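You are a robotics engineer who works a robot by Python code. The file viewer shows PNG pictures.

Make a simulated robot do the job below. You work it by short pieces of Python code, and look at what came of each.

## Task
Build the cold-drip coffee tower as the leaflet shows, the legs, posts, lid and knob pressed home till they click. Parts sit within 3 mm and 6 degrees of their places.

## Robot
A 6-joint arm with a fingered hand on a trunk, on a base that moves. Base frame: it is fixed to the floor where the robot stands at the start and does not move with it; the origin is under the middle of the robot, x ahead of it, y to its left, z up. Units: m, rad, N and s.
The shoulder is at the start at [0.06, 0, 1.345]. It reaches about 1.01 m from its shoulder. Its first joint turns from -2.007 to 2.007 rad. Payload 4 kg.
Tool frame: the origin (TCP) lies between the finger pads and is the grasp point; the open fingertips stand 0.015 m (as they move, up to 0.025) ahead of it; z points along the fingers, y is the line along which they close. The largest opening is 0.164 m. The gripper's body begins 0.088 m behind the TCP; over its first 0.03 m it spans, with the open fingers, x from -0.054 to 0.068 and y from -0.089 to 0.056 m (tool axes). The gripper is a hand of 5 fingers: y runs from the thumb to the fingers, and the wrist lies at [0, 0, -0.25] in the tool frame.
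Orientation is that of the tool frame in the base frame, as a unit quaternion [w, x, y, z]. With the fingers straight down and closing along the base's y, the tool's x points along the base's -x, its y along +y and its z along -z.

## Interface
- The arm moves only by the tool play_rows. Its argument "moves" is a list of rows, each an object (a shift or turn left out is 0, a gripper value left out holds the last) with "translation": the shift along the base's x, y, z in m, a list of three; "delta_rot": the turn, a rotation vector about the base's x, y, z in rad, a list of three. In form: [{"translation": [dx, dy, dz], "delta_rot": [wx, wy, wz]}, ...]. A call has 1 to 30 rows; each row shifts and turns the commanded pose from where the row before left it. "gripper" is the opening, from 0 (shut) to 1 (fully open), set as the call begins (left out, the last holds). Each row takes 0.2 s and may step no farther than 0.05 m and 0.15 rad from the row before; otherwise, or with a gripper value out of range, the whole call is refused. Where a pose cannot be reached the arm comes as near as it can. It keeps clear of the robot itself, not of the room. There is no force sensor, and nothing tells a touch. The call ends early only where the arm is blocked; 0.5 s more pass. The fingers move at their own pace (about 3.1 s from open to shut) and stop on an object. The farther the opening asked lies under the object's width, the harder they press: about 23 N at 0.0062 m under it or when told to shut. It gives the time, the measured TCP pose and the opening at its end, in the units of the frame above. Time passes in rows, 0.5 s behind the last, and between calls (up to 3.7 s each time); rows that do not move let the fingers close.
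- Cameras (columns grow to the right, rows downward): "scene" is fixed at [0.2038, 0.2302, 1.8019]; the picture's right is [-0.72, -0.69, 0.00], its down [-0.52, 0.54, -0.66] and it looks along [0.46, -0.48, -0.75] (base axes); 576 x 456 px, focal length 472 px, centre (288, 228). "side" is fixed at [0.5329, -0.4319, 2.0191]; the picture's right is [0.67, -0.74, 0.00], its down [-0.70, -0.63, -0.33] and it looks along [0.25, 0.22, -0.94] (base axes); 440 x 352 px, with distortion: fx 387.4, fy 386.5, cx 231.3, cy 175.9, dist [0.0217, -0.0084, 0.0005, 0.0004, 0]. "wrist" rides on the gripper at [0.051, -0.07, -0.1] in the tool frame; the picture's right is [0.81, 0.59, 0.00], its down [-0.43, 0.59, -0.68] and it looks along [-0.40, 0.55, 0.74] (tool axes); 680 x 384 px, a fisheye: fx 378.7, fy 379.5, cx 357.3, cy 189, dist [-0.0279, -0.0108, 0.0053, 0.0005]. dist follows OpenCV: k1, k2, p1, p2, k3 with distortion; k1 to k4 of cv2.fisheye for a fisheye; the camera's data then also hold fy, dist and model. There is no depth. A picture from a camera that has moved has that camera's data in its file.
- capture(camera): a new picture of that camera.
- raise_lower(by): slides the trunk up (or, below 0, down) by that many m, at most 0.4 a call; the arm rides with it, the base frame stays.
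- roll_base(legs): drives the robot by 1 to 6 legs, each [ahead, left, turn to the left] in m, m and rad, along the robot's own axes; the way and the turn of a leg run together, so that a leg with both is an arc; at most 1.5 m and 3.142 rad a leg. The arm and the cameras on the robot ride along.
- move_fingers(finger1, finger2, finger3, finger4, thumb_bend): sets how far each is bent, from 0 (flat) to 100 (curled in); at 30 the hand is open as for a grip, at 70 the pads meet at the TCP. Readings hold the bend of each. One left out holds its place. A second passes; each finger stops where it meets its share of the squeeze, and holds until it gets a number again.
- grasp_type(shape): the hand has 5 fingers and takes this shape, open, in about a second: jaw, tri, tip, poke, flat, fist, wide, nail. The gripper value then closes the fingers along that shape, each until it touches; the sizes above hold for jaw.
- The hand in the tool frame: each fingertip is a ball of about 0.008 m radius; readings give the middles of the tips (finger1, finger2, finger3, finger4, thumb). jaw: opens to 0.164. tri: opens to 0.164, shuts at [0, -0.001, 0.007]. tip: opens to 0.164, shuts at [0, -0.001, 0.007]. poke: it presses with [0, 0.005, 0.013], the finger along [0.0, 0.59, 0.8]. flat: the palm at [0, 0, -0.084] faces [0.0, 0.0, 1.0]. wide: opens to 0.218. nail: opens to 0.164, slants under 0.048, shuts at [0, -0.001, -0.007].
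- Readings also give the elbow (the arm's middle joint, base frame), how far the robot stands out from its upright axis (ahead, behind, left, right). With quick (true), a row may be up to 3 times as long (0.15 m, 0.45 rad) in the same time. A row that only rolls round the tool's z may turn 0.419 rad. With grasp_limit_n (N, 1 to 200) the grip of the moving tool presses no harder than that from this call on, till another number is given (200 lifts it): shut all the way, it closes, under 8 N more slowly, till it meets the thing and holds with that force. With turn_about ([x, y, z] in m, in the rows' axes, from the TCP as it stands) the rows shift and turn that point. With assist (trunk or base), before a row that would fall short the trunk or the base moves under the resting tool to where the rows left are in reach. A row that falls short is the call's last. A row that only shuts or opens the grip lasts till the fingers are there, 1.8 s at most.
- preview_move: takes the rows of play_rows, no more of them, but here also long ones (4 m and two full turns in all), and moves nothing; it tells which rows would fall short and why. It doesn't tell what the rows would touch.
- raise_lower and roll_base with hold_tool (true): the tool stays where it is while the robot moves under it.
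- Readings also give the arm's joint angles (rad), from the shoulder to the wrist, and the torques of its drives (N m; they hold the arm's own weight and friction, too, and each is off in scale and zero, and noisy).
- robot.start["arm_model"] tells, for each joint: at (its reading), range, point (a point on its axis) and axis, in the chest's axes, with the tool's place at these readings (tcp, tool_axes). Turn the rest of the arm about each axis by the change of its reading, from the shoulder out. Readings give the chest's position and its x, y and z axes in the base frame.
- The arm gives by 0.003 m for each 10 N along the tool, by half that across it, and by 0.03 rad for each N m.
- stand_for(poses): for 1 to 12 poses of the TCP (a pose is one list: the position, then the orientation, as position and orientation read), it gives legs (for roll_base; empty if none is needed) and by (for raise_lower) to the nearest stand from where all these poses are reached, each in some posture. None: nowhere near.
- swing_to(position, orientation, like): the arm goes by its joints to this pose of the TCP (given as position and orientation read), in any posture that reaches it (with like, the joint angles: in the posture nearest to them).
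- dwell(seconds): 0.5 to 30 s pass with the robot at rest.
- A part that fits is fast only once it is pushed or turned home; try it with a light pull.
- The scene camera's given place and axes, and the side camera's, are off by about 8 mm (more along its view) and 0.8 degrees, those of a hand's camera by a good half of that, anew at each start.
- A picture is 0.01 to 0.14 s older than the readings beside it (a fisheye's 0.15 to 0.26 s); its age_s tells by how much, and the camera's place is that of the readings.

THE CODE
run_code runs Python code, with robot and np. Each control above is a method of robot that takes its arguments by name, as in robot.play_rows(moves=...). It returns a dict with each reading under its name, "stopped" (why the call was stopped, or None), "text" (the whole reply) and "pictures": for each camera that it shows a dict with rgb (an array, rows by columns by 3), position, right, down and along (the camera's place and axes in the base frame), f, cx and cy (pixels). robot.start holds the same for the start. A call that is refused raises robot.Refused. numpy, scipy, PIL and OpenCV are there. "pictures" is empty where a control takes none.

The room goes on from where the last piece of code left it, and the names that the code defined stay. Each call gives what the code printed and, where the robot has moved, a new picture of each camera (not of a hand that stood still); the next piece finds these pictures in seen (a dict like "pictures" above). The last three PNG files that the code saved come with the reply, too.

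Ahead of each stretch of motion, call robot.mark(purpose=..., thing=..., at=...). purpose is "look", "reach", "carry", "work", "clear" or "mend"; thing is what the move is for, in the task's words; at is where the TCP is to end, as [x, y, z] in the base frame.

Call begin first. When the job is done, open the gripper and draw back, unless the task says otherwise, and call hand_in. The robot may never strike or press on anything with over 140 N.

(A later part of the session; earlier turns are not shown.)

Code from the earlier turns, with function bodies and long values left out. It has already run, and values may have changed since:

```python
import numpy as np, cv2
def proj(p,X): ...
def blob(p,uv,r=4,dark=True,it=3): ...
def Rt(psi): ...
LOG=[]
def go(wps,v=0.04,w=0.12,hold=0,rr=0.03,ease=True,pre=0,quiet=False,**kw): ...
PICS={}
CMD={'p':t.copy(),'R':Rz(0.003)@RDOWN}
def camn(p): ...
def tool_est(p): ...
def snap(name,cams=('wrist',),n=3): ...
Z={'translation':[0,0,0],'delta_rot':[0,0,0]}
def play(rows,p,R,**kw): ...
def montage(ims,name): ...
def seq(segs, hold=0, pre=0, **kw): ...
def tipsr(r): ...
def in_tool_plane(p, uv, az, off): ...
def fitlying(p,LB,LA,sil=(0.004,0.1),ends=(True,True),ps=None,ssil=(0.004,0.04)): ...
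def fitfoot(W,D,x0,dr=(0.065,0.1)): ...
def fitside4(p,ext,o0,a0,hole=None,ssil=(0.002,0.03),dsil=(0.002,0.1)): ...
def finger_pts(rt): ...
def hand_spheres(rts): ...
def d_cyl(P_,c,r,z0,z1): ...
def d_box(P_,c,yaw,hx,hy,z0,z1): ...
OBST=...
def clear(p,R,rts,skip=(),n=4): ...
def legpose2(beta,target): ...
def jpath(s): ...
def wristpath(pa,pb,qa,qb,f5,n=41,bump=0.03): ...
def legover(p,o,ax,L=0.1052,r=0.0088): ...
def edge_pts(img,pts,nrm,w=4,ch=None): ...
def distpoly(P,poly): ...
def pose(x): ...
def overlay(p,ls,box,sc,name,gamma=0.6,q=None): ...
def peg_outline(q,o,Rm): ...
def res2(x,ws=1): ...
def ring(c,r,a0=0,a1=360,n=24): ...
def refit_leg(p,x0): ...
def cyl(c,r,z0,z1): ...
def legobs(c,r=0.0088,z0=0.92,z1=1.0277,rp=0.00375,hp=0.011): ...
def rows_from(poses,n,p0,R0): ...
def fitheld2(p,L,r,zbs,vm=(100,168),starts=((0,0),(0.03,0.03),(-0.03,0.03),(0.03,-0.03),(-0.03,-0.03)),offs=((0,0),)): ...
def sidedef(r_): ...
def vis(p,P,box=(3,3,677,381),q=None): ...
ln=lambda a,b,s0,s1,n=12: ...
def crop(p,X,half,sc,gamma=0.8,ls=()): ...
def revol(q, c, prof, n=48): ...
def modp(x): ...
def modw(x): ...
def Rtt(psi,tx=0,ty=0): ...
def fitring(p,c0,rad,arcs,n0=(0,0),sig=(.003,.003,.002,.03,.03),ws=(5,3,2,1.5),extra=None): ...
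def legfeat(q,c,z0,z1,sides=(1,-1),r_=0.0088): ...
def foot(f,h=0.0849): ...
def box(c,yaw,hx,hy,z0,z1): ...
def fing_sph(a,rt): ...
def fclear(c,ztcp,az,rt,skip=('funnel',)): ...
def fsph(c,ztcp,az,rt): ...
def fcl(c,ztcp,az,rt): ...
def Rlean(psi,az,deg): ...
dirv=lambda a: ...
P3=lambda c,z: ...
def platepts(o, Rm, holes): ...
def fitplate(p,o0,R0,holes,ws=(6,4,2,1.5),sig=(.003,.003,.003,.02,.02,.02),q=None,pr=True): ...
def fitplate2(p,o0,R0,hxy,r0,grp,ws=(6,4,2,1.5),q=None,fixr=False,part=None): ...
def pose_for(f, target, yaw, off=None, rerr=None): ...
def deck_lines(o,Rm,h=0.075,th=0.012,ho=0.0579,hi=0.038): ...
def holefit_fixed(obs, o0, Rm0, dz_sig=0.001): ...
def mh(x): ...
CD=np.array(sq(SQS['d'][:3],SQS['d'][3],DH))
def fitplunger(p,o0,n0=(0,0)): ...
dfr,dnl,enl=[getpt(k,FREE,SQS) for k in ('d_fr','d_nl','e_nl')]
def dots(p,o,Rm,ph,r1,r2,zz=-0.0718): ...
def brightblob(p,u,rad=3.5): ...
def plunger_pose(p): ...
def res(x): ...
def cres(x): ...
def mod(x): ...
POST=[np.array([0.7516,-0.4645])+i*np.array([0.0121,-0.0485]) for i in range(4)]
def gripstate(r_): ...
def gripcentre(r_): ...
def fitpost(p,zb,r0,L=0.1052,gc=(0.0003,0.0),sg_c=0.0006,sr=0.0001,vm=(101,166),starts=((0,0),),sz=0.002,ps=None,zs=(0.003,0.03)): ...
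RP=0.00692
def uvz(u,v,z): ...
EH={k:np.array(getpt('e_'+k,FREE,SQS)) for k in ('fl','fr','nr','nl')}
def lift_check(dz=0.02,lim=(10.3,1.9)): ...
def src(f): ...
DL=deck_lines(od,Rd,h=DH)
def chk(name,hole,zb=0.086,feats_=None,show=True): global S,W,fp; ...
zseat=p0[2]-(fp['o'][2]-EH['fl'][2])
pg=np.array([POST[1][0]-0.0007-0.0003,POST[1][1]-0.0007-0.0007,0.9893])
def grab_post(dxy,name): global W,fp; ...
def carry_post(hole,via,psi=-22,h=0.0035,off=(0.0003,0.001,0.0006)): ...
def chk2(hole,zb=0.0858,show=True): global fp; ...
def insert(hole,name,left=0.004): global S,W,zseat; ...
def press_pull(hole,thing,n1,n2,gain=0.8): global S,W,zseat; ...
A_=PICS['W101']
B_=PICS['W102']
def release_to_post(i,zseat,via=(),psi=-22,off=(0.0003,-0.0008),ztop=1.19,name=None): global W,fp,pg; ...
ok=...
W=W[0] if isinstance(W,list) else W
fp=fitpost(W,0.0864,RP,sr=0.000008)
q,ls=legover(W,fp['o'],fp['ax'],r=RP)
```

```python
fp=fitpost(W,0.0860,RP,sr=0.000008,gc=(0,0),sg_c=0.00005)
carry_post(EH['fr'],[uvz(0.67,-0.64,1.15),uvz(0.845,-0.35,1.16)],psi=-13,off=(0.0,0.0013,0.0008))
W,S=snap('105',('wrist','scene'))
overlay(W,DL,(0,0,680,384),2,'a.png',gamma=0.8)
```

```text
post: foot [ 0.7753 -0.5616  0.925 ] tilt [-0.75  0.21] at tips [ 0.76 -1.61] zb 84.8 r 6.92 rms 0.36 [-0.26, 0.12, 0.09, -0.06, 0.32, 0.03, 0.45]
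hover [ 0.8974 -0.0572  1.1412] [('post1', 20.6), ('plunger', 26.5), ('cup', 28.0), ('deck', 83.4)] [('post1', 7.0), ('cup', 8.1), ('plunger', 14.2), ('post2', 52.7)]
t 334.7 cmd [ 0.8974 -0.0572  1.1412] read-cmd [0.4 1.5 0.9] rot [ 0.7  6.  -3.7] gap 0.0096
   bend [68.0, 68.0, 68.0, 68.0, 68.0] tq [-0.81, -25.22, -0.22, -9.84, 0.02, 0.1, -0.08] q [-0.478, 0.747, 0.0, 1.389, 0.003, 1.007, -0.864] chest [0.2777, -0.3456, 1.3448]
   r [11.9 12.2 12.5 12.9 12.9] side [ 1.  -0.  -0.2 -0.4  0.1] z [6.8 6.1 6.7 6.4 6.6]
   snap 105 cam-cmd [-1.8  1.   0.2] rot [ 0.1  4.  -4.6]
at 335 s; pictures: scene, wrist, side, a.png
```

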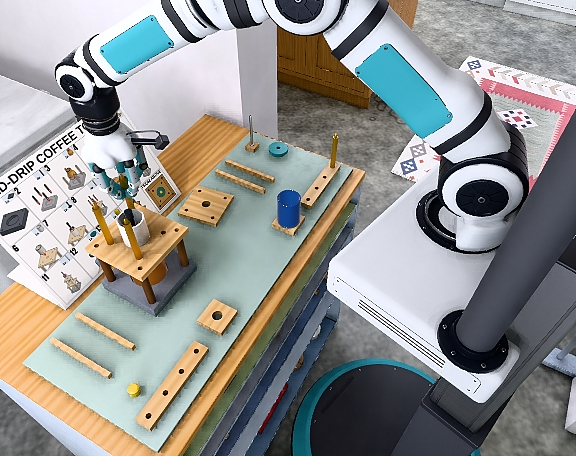

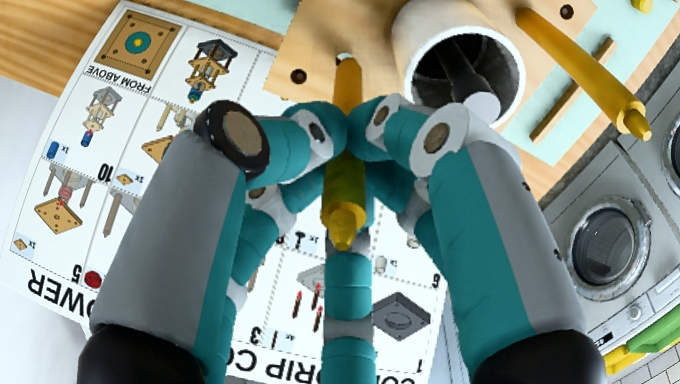

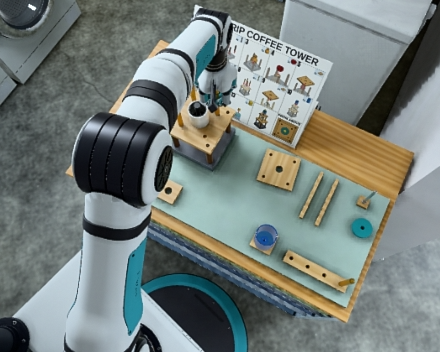

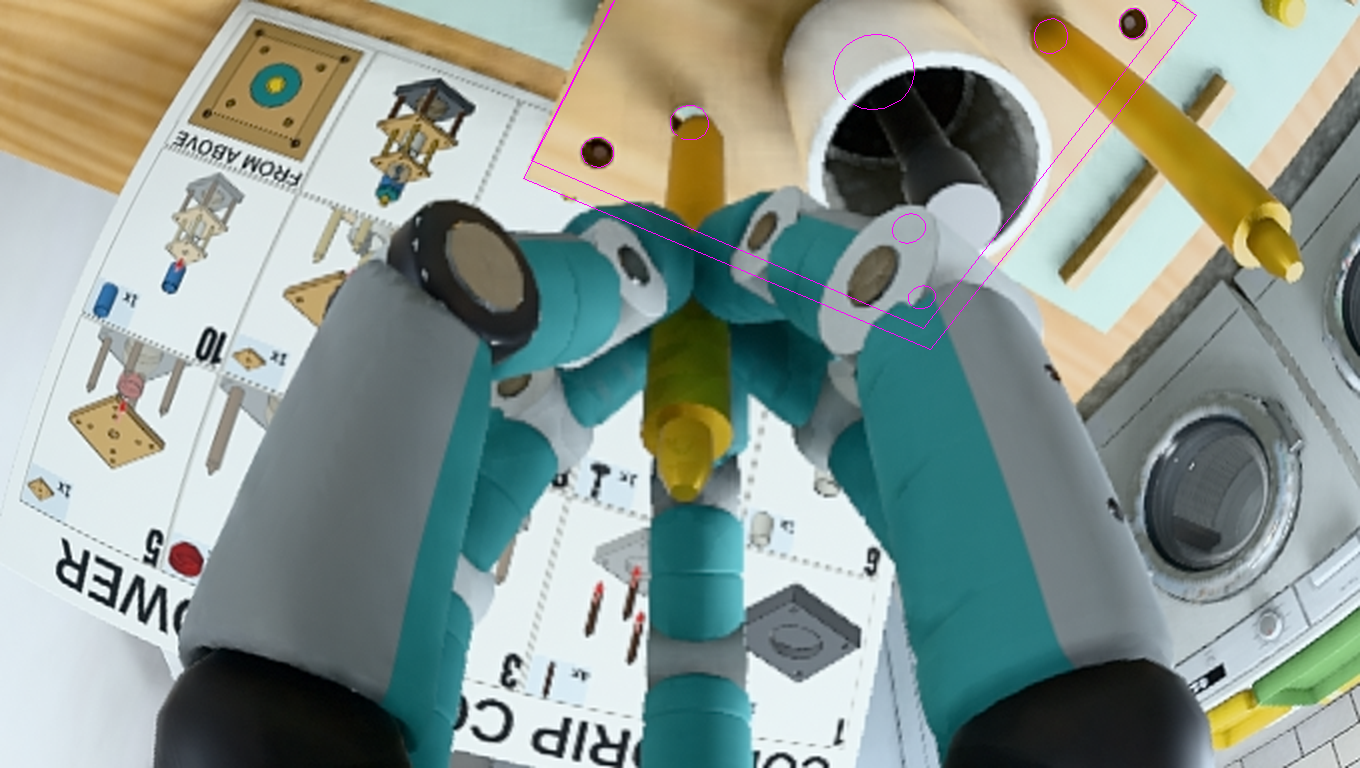

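```python
feats=[ring(dfr,0.0048),ring(dnl,0.0048),ln(CD[1],CD[2],0.02,0.3,16),ln(CD[1],CD[0],0.02,0.13,8),ln(CD[3],CD[0],0.05,0.22,10)]
tip=chk2(EH['fr'],zb=0.0862)
overlay(W,DL,(250,0,620,150),3,'c.png',gamma=0.8)
for sr in (0.00005,0.0002): fitpost(W,0.0862,RP,sr=sr)
print(gripcentre(LOG[-1]))
```

```text
loc W105 [-0.17 -0.28  0.12 -0.1  -0.38 -0.53] rms 0.15 [0.05, 0.06, 0.04, -0.11, 0.37]
tool-cmd [-0.71  1.07  0.24] [ 0.8  5.3 -4.4]
post: foot [ 0.8962 -0.0559  1.0562] tilt [-0.11 -0.88] at tips [ 0.34 -1.04] zb 85.3 r 6.92 rms 0.24 [-0.11, 0.16, 0.04, 0.12, 0.09, 0.13, 0.34]
foot-hole [-1.65  1.7  14.43] tip-hole [-1.63  1.88  2.43] grip-hole [-1.81  0.48 93.19]
post: foot [ 0.8954 -0.0566  1.0581] tilt [-0.5  -1.17] at tips [ 1.42 -2.37] zb 83.4 r 6.76 rms 0.17 [-0.04, 0.09, 0.08, 0.18, 0.07, 0.08, 0.24]
post: foot [ 0.8951 -0.0568  1.0587] tilt [-0.64 -1.29] at tips [ 1.81 -2.85] zb 82.8 r 6.70 rms 0.19 [-0.03, 0.09, 0.07, 0.18, 0.07, 0.07, 0.2]
[-0.0004 -0.0002]
at 335 s; pictures: a.png, b.png, c.png
```

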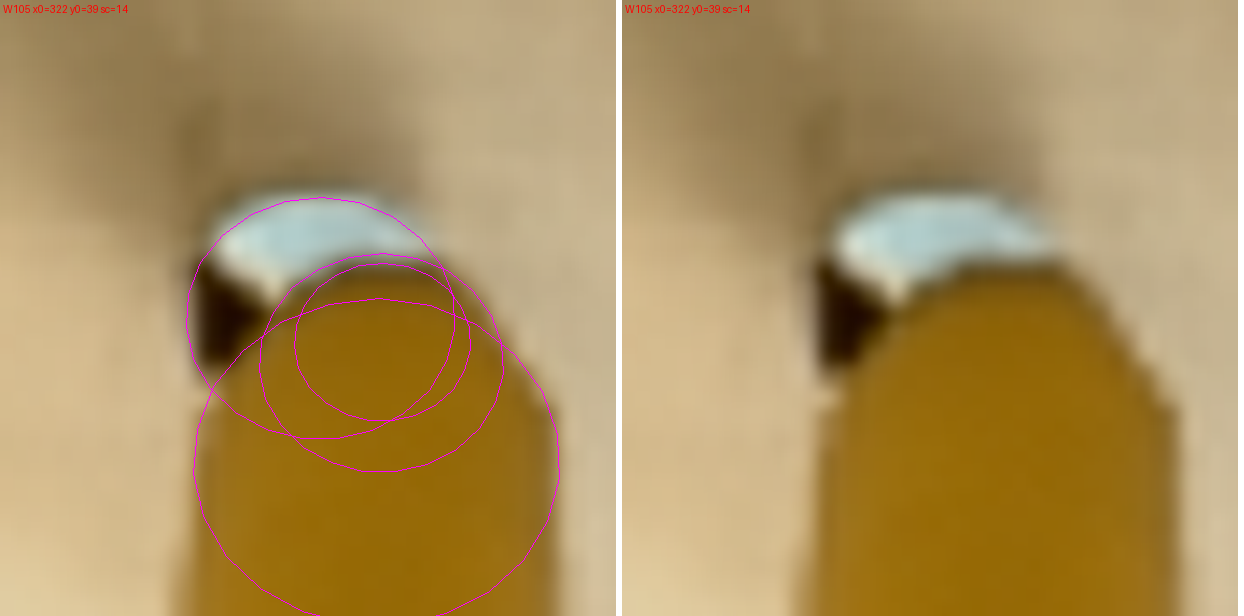

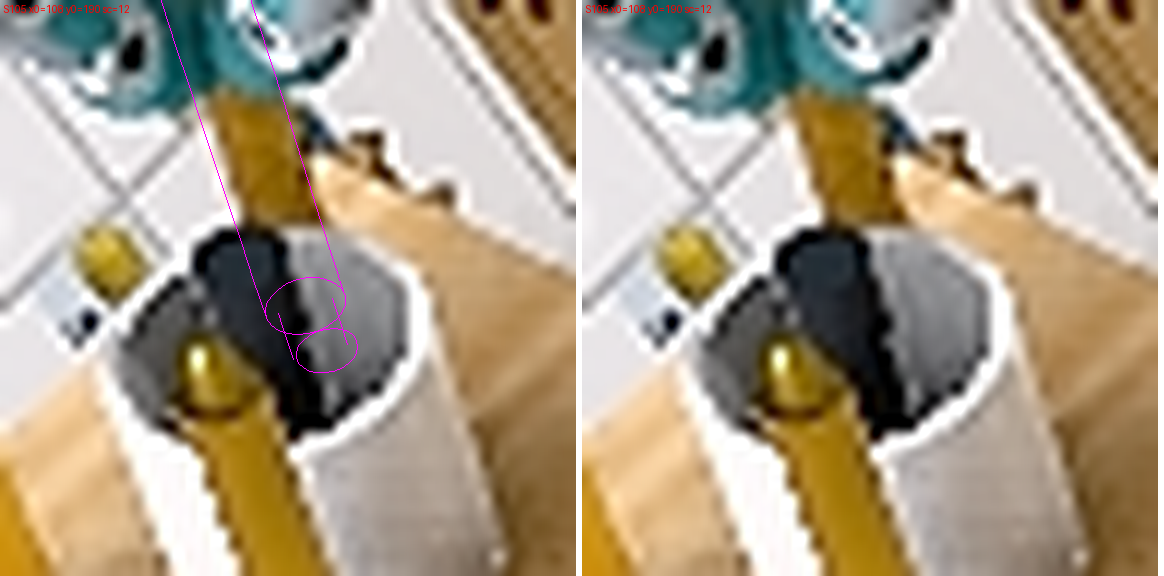

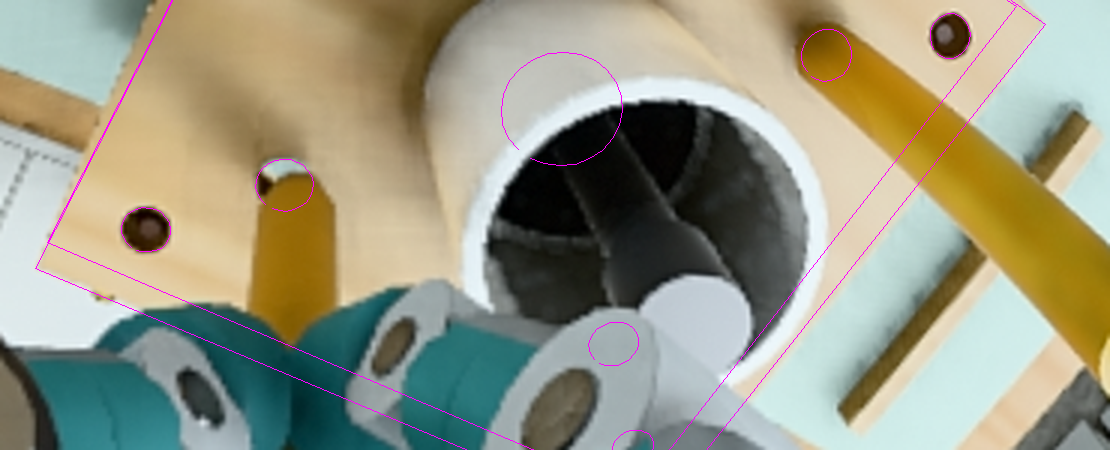

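```python
r=go([(CMD['p']+[0.0014,-0.0019,0],CMD['R'])],v=0.003,hold=2); sidedef(r)
W,S=snap('106',('wrist','scene')); tip=chk2(EH['fr'],zb=0.0862)
```

```text
t 335.5 cmd [ 0.8988 -0.0591  1.1412] read-cmd [-1.1  0.5  0.5] rot [ 0.7  6.  -3.7] gap 0.0095
   bend [68.0, 68.0, 68.0, 68.0, 68.0] tq [-1.29, -24.87, -0.27, -9.94, -0.06, 0.07, -0.07] q [-0.473, 0.747, 0.0, 1.391, 0.003, 1.005, -0.869] chest [0.2777, -0.3456, 1.3448]
   r [11.9 12.2 12.5 12.9 12.9] side [ 1.  -0.  -0.2 -0.4  0.1] z [6.8 6.1 6.7 6.4 6.6]
   snap 106 cam-cmd [-1.4 -0.7  1.2] rot [ 0.7  2.5 -4. ]
  loc W106 [-0.55 -0.47  0.78 -0.16 -0.52 -1.04] rms 0.23 [0.08, 0.21, -0.11, -0.13, 0.38]
tool-cmd [-0.8  -0.35 -0.07] [ 1.4  4.7 -4.3]
post: foot [ 0.8975 -0.0592  1.0559] tilt [-0.1  -0.89] at tips [ 0.38 -1.08] zb 85.2 r 6.92 rms 0.26 [-0.14, 0.22, 0.01, 0.28, 0.11, 0.12, 0.31]
foot-hole [-0.4  -1.64 14.15] tip-hole [-0.38 -1.45  2.15] grip-hole [-0.53 -2.86 92.88]
at 336 s; pictures: scene, wrist, side, a.png, b.png
```

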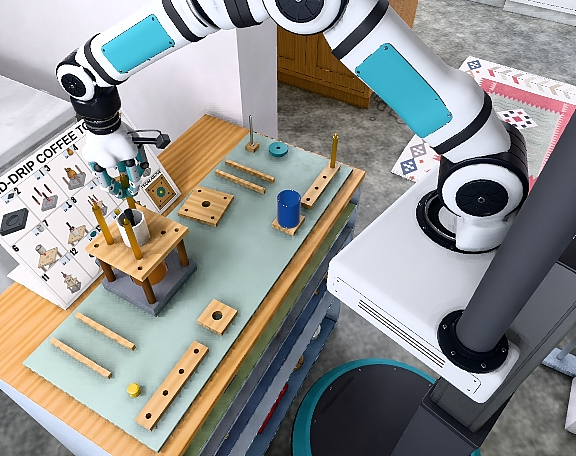

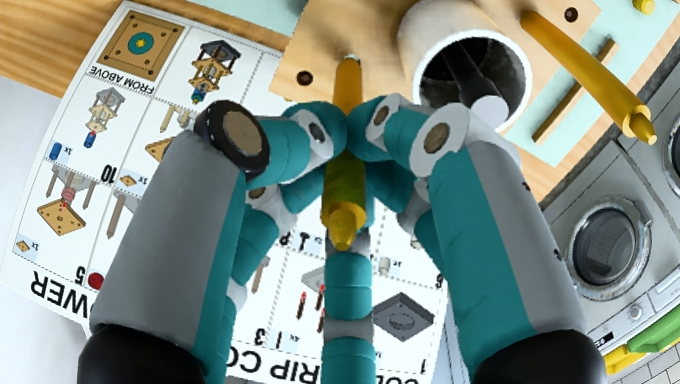

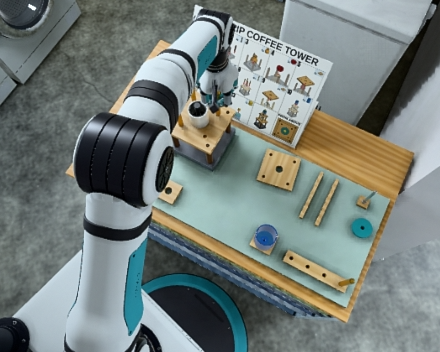

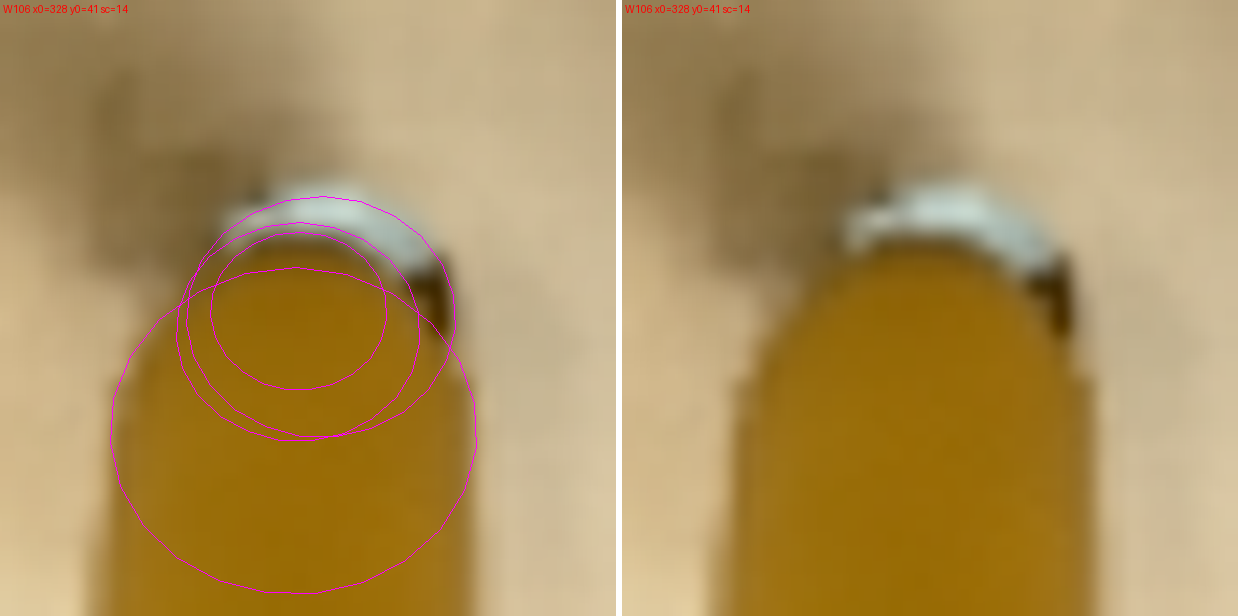

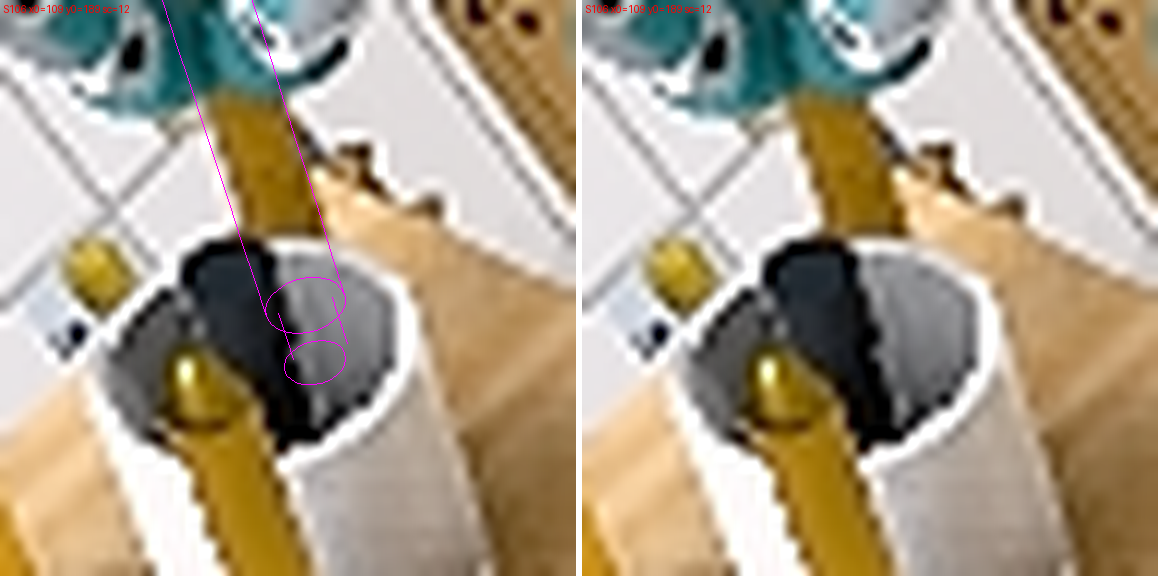

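```python
p0=CMD['p'].copy(); R_=CMD['R']; zseat=p0[2]-0.0136
r=go([(p0+[0.0002,0.0005,-0.0003],R_),(p0+[0.0002,0.0005,-0.005],R_),(p0+[0.0003,0.0013,-0.0098],R_)],v=0.003,hold=2,rr=0.0003); sidedef(r)
W,S=snap('107',('wrist','scene')); tip=chk2(EH['fr'],zb=0.0862)
```

```text
t 337.0 cmd [ 0.8991 -0.0578  1.1314] read-cmd [-0.5  1.4  6.1] rot [ 2.  -0.2 -3.7] gap 0.0093
   bend [68.0, 68.0, 68.0, 68.0, 67.0] tq [-0.49, -17.04, -0.17, -5.55, -0.17, 0.18, -0.07] q [-0.476, 0.761, 0.0, 1.381, 0.003, 0.998, -0.866] chest [0.2758, -0.3476, 1.345]
   r [11.2 12.3 12.5 12.9 12.1] side [ 0.5  0.5 -0.2 -0.4 -0.3] z [7.  7.5 6.7 6.4 6.3]
   snap 107 cam-cmd [-0.2  1.5  7.9] rot [ 3.4 -2.3 -5.1]
  loc W107 [-0.22 -0.62  0.67 -0.14 -1.13  0.13] rms 0.22 [0.13, 0.1, -0.03, -0.13, 0.39]
tool-cmd [-0.32  1.39  6.04] [ 3.3 -0.9 -3.7]
post: foot [ 0.8993 -0.059   1.0527] tilt [-0.54  1.57] at tips [ 0.17 -0.48] zb 84.8 r 6.92 rms 0.26 [-0.21, 0.15, 0.11, 0.02, 0.61, 0.03, 0.47]
foot-hole [ 1.37 -1.43 10.89] tip-hole [ 1.48 -1.76 -1.1 ] grip-hole [ 0.62  0.73 89.19]
at 337 s; pictures: scene, wrist, side, a.png, b.png
```

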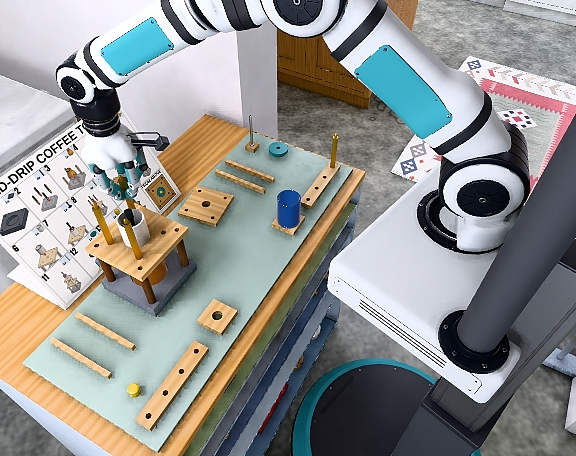

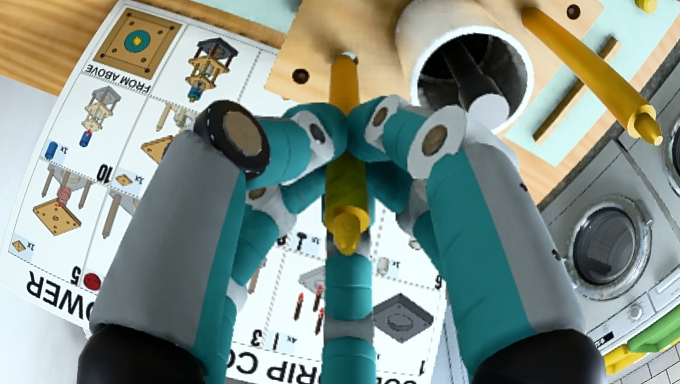

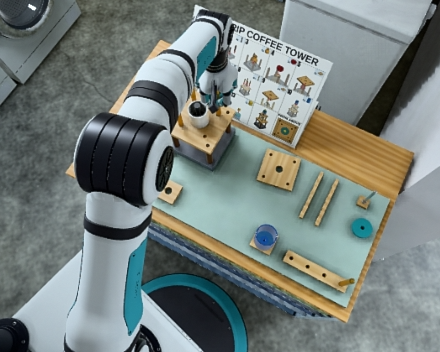

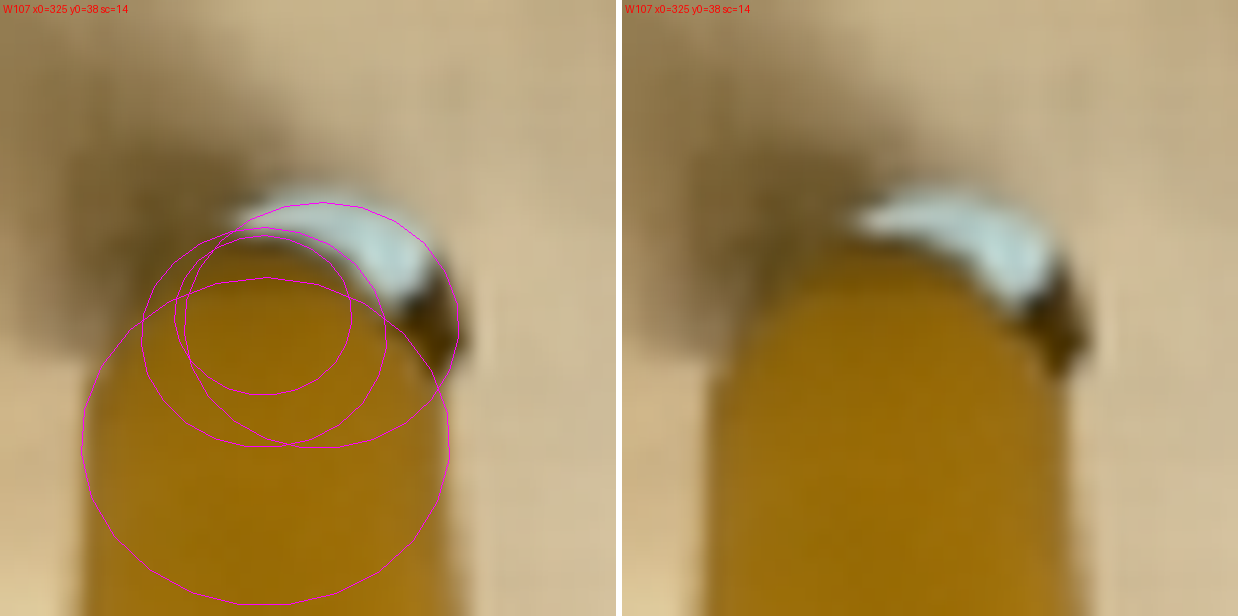

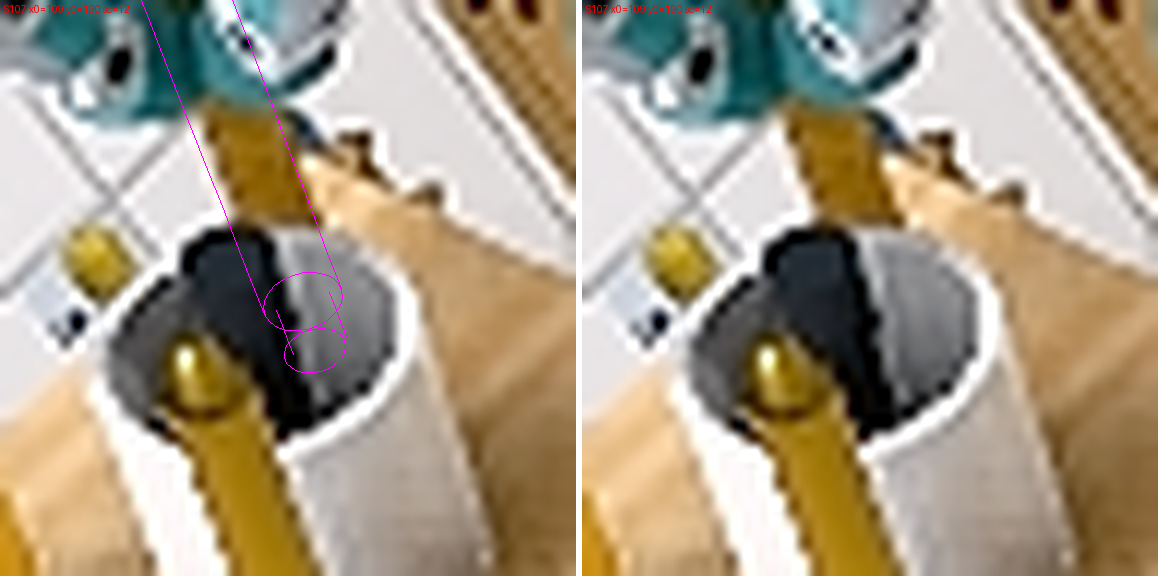

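```python
p0=CMD['p'].copy(); R_=CMD['R']
r=go([(p0+[0,0,0.0075],R_),(p0+[-0.0009,0.0016,0.0078],R_)],v=0.003,hold=4,rr=0.0003); sidedef(r)
W,S=snap('108',('wrist','scene')); tip=chk2(EH['fr'],zb=0.0856)
```

```text
t 338.9 cmd [ 0.8982 -0.0562  1.1392] read-cmd [-0.5  0.2  1.4] rot [ 0.7  6.  -3.7] gap 0.0093
   bend [68.0, 68.0, 68.0, 68.0, 68.0] tq [-0.83, -25.44, -0.38, -9.73, -0.04, 0.08, -0.1] q [-0.476, 0.752, 0.0, 1.384, 0.003, 1.005, -0.866] chest [0.2775, -0.346, 1.3436]
   r [11.2 12.3 12.5 12.9 13. ] side [ 0.5  0.5 -0.2 -0.4  0.8] z [7.  7.5 6.7 6.4 5.8]
   snap 108 cam-cmd [-1.1 -0.2  1.8] rot [ 1.2  2.3 -2.9]
  loc W108 [-0.62 -0.67  0.74  0.22  0.33 -0.45] rms 0.21 [0.11, 0.11, 0.17, -0.12, 0.44]
tool-cmd [-0.36 -0.46  0.58] [ 1.2  3.6 -3.8]
post: foot [ 0.8979 -0.058   1.0553] tilt [-0.65  0.17] at tips [ 0.55 -1.27] zb 84.5 r 6.92 rms 0.18 [-0.09, 0.07, -0.04, 0.03, 0.26, 0.12, 0.43]
foot-hole [-0.01 -0.45 13.54] tip-hole [ 0.13 -0.48  1.54] grip-hole [-0.89 -0.22 91.53]
at 339 s; pictures: scene, wrist, side, a.png, b.png
```

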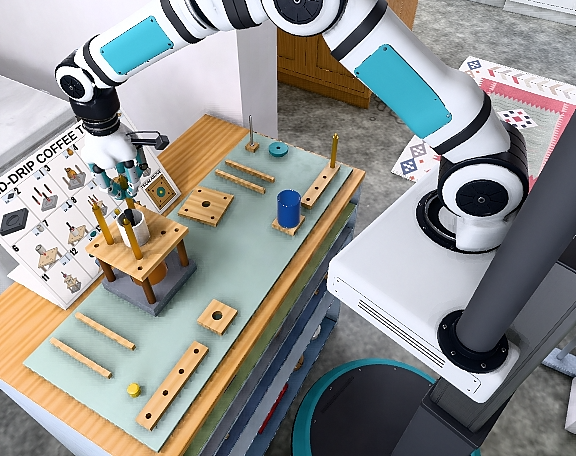

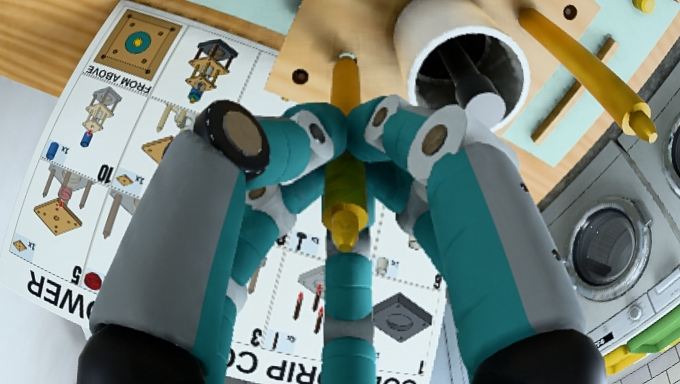

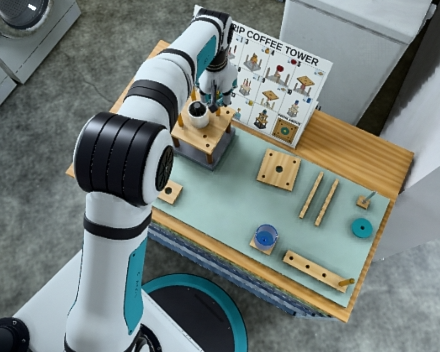

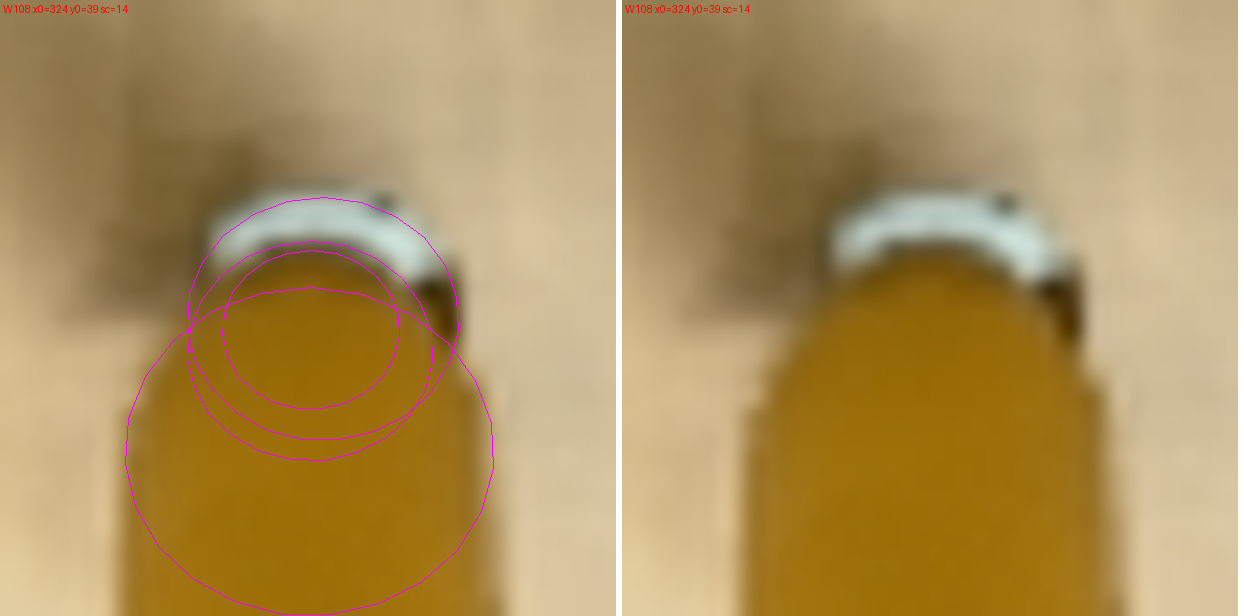

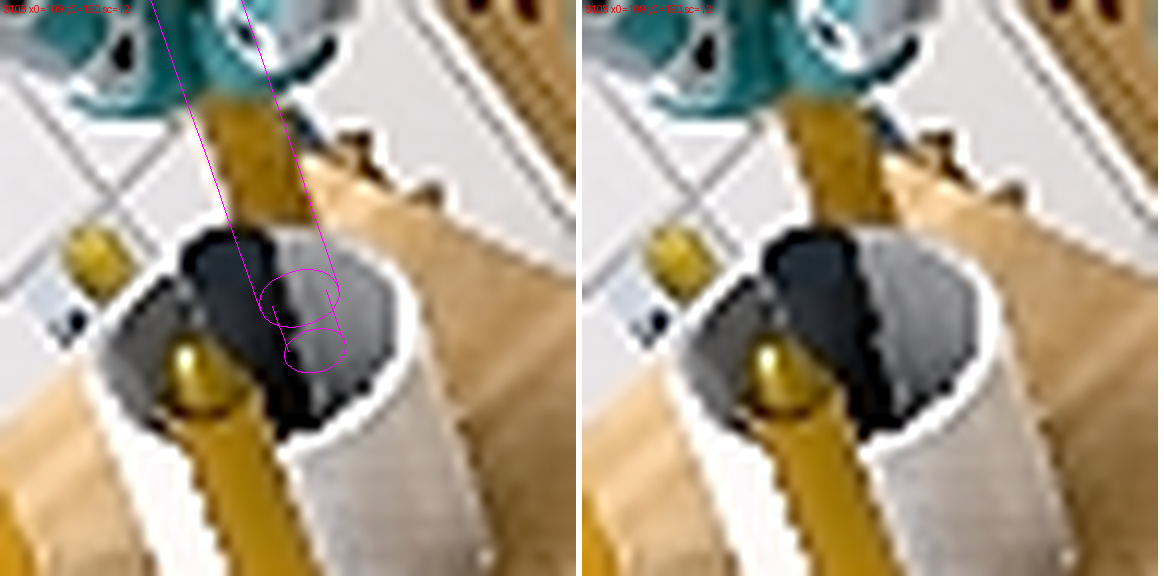

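```python
print(LOG[-1].keys())
def tq2(r): 
    k=[k for k in r if 'torque' in k][0]; return r[k][1]
def lower_in(hole,name,d=(0,0),zb=0.0856):
    global W,S
    p0=CMD['p'].copy(); R_=CMD['R']; h=fp['o'][2]-0.012-hole[2]; t0=tq2(LOG[-1])
    r=go([(p0+[d[0],d[1],-h-0.0035],R_)],v=0.002,hold=0)
    if tq2(r)-t0<1.8:
        r=go([(CMD['p']+[0,0,-0.0045],R_)],v=0.003,hold=2)
    else: r=play([Z],CMD['p'],R_)
    sidedef(r); W,S=snap(name,('wrist','scene')); return chk2(hole,zb=zb)
tip=lower_in(EH['fr'],'109',d=(-0.0001,0.0002))
```

```text
dict_keys(['stopped', 'text', 'time_s', 'position', 'orientation', 'finger_gap', 'shape', 'bend', 'fingertips', 'joint angles', 'joint torques', 'elbow', "joints allow a turn about the tool's z of", 'trunk travel left (down, up)', 'robot x, y, heading', 'stands out', 'chest position', 'chest axes', 'pictures', 'cmd'])
t 340.1 cmd [ 0.8981 -0.056   1.1342] read-cmd [-1.3  2.1  0.7] rot [ 0.5  4.  -3.7] gap 0.0093
   bend [68.0, 68.0, 68.0, 68.0, 68.0] tq [-0.5, -25.5, -0.14, -9.62, -0.01, 0.0, -0.13] q [-0.478, 0.761, 0.0, 1.384, 0.003, 0.998, -0.864] chest [0.2775, -0.346, 1.3436]
t 341.3 cmd [ 0.8981 -0.056   1.1297] read-cmd [-1.4  0.6 -0.1] rot [ 0.7  6.  -3.7] gap 0.0093
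   bend [68.0, 68.0, 68.0, 68.0, 68.0] tq [-0.74, -25.76, -0.19, -9.62, 0.02, -0.06, -0.1] q [-0.478, 0.768, 0.0, 1.384, 0.003, 0.99, -0.864] chest [0.2775, -0.346, 1.3436]
   r [11.2 12.3 12.5 12.9 13. ] side [ 0.5  0.5 -0.2 -0.4  0.8] z [7.  7.5 6.7 6.4 5.8]
   snap 109 cam-cmd [-0.5  0.7  1.1] rot [-0.9  4.  -4.3]
  loc W109 [-0.41  0.51  0.57  1.01  0.17  0.23] rms 0.21 [0.13, 0.15, -0.12, -0.22, 0.27]
tool-cmd [-0.01  0.89  0.5 ] [ 0.2  3.8 -4. ]
post: foot [ 0.8982 -0.0568  1.0456] tilt [-0.62  0.52] at tips [ 0.47 -1.14] zb 84.6 r 6.92 rms 0.29 [-0.18, 0.12, 0.01, 0.07, 0.56, 0.15, 0.35]
foot-hole [0.32 0.73 3.85] tip-hole [ 0.45  0.63 -8.15] grip-hole [-0.53  1.44 81.91]
at 341 s; pictures: scene, wrist, side, a.png, b.png
```

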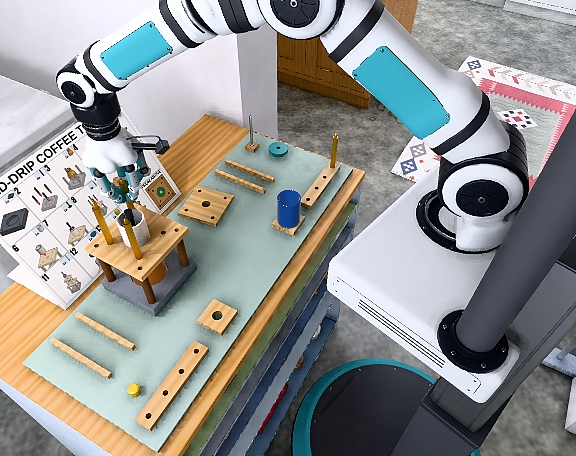

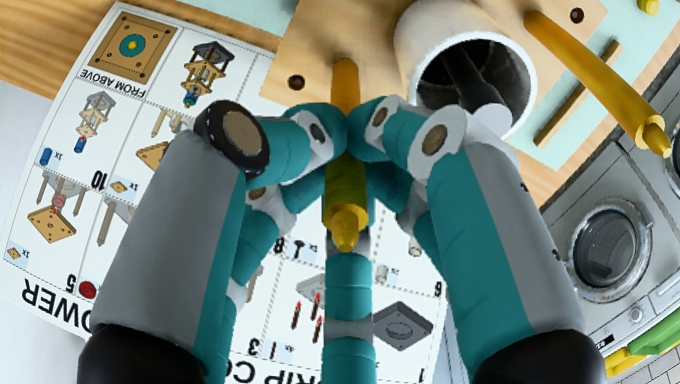

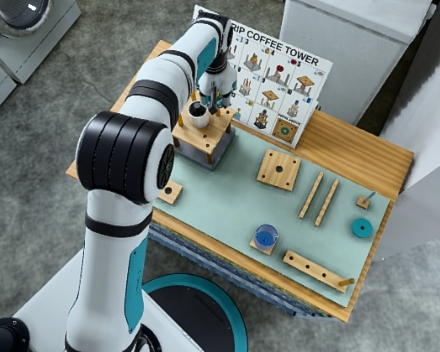

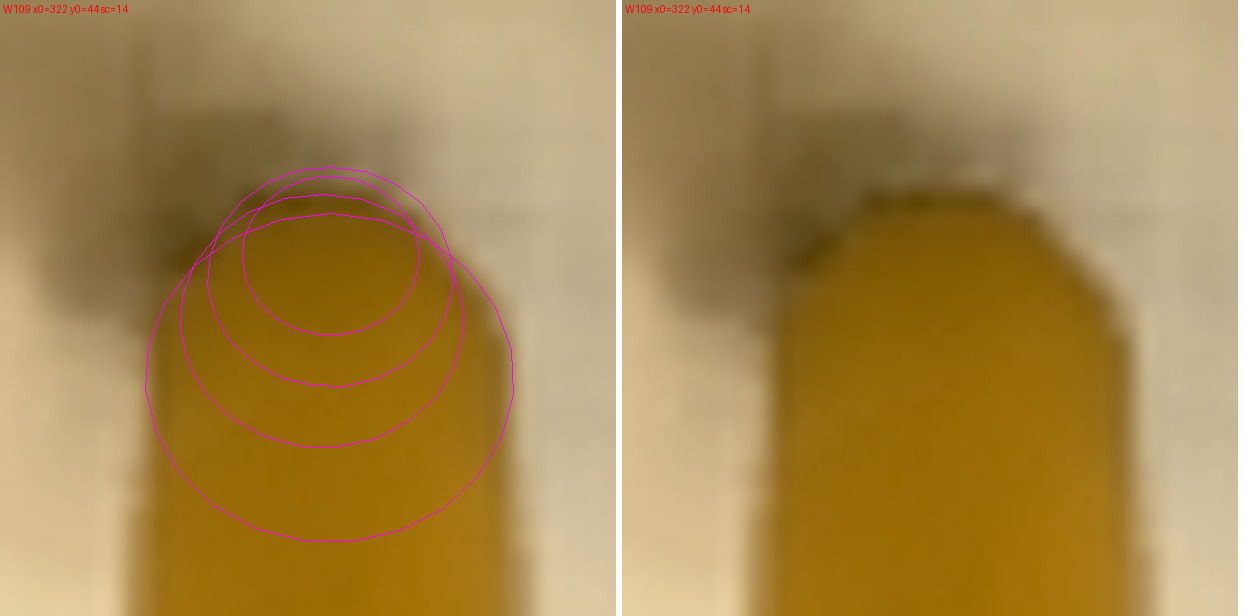

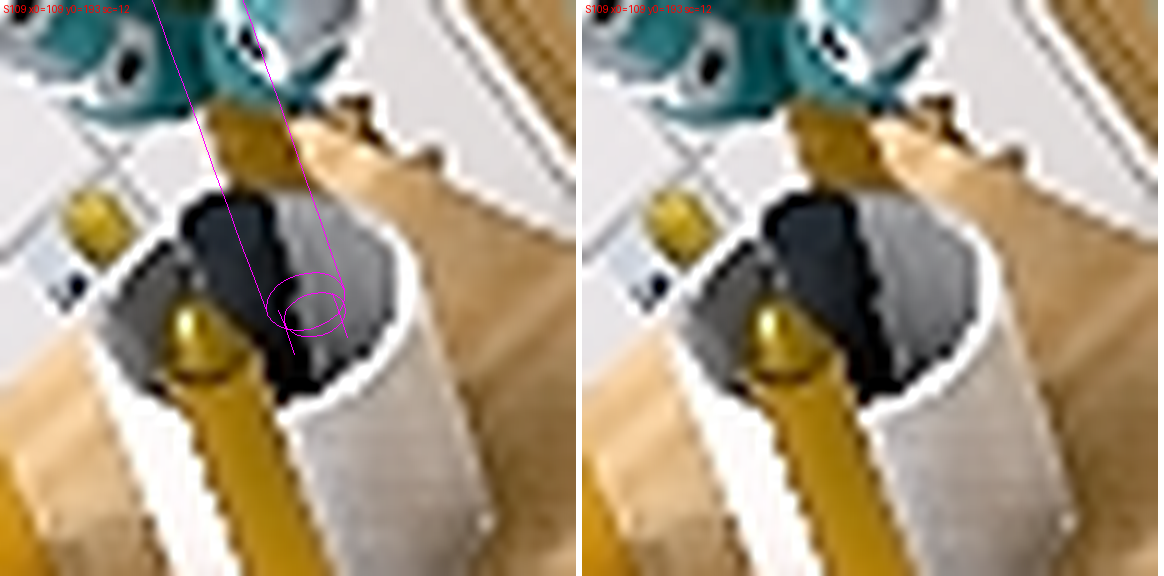

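```python
def press_pull(hole,thing,n1,n2,gain=0.6,zb=0.085):
    global W,S,zseat
    g=fp['o']+fp['ax']*(fp['x'][2]-0.0065); dg=(hole-g)*gain; p0=CMD['p'].copy(); R_=CMD['R']
    zseat=p0[2]-(fp['o'][2]-hole[2])+(fp['t'][2]-p0[2]-0.0007)
    x,y=p0[0]+dg[0],p0[1]+dg[1]
    robot.mark(purpose='work',thing=thing+': press home',at=[float(x),float(y),float(zseat)])
    r=go([(np.array([x,y,zseat+0.001]),R_),(np.array([x,y,zseat-0.0057]),R_)],v=0.003,hold=2,rr=0.0005,grasp_limit_n=14); sidedef(r)
    W,S=snap(n1,('wrist','scene')); chk2(hole,zb=zb,show=False)
    if fp['o'][2]-hole[2]>0.0017: print('not seated'); return
    zseat=fp['t'][2]-0.0004; print('zseat',zseat)
    robot.mark(purpose='work',thing=thing+': light pull to check the click',at=[float(x),float(y),float(zseat+0.002)])
    r=go([(np.array([x,y,zseat+0.0021]),R_)],v=0.004,hold=2); sidedef(r)
    W,S=snap(n2,('wrist','scene')); chk2(hole,zb=zb,show=False)
    A_=PICS['W'+n1]
    montage([overlay(A_,[],(270,20,410,110),4,None,gamma=0.9),overlay(W,[],(270,20,410,110),4,None,gamma=0.9)],'a.png')
    montage([crop(PICS['S'+n1],hole,40,7),crop(S,hole,40,7)],'b.png')
press_pull(EH['fr'],'post 3','110','111')
```

```text
t 342.7 cmd [ 0.8984 -0.0569  1.12  ] read-cmd [-0.1  1.2  4.6] rot [ 2.4  3.7 -3.7] gap 0.0094
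   bend [69.0, 69.0, 68.0, 68.0, 67.0] tq [-0.81, -17.65, -0.41, -5.99, 0.11, -0.11, -0.09] q [-0.476, 0.778, 0.0, 1.382, 0.003, 0.981, -0.866] chest [0.2758, -0.347, 1.3461]
   r [11.6 12.3 12.  12.9 12.1] side [ 0.9  0.4 -0.8 -0.4 -0.5] z [6.3 5.1 6.2 6.4 7.1]
   snap 110 cam-cmd [-0.2 -0.2  6.1] rot [ 4.1  1.7 -3.8]
  loc W110 [-0.43  0.25  0.17  0.27  0.14 -0.11] rms 0.17 [0.06, 0.19, 0.02, -0.39, 0.31]
tool-cmd [0.37 0.35 5.41] [ 3.6  2.3 -4. ]
post: foot [ 0.8981 -0.0574  1.0413] tilt [0.14 0.1 ] at tips [ 0.27 -0.8 ] zb 84.1 r 6.92 rms 0.20 [0.01, 0.09, 0.18, -0.01, -0.06, 0.13, 0.4]
foot-hole [ 0.26  0.2  -0.53] tip-hole [  0.24   0.18 -12.53] grip-hole [ 0.45  0.34 77.07]
zseat 1.1249730864003307
t 343.9 cmd [ 0.8984 -0.0569  1.1271] read-cmd [-0.1  0.3 -0.1] rot [ 0.7  6.  -3.7] gap 0.0094
   bend [69.0, 69.0, 68.0, 68.0, 67.0] tq [-0.89, -26.41, -0.18, -9.44, 0.16, 0.29, -0.09] q [-0.476, 0.771, 0.0, 1.389, 0.003, 0.983, -0.866] chest [0.2782, -0.3457, 1.3449]
   r [11.6 12.3 12.  12.9 12.1] side [ 0.9  0.4 -0.8 -0.4 -0.5] z [6.3 5.1 6.2 6.4 7.1]
   snap 111 cam-cmd [-0.2  0.7 -0.6] rot [ 1.3  4.1 -2.8]
  loc W111 [-0.04 -0.46  0.57  0.19  0.61  0.16] rms 0.15 [0.09, 0.1, -0.01, -0.23, 0.33]
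tool-cmd [-0.04  0.43 -1.03] [ 0.7  4.3 -3.5]
post: foot [ 0.8981 -0.0574  1.0414] tilt [-0.11  0.12] at tips [ 0.2  -0.84] zb 84.6 r 6.92 rms 0.22 [0.02, 0.14, -0.22, 0.09, -0.04, 0.04, 0.42]
foot-hole [ 0.23  0.18 -0.38] tip-hole [  0.25   0.16 -12.38] grip-hole [ 0.08  0.34 77.74]
at 344 s; pictures: scene, wrist, side, a.png, b.png
```

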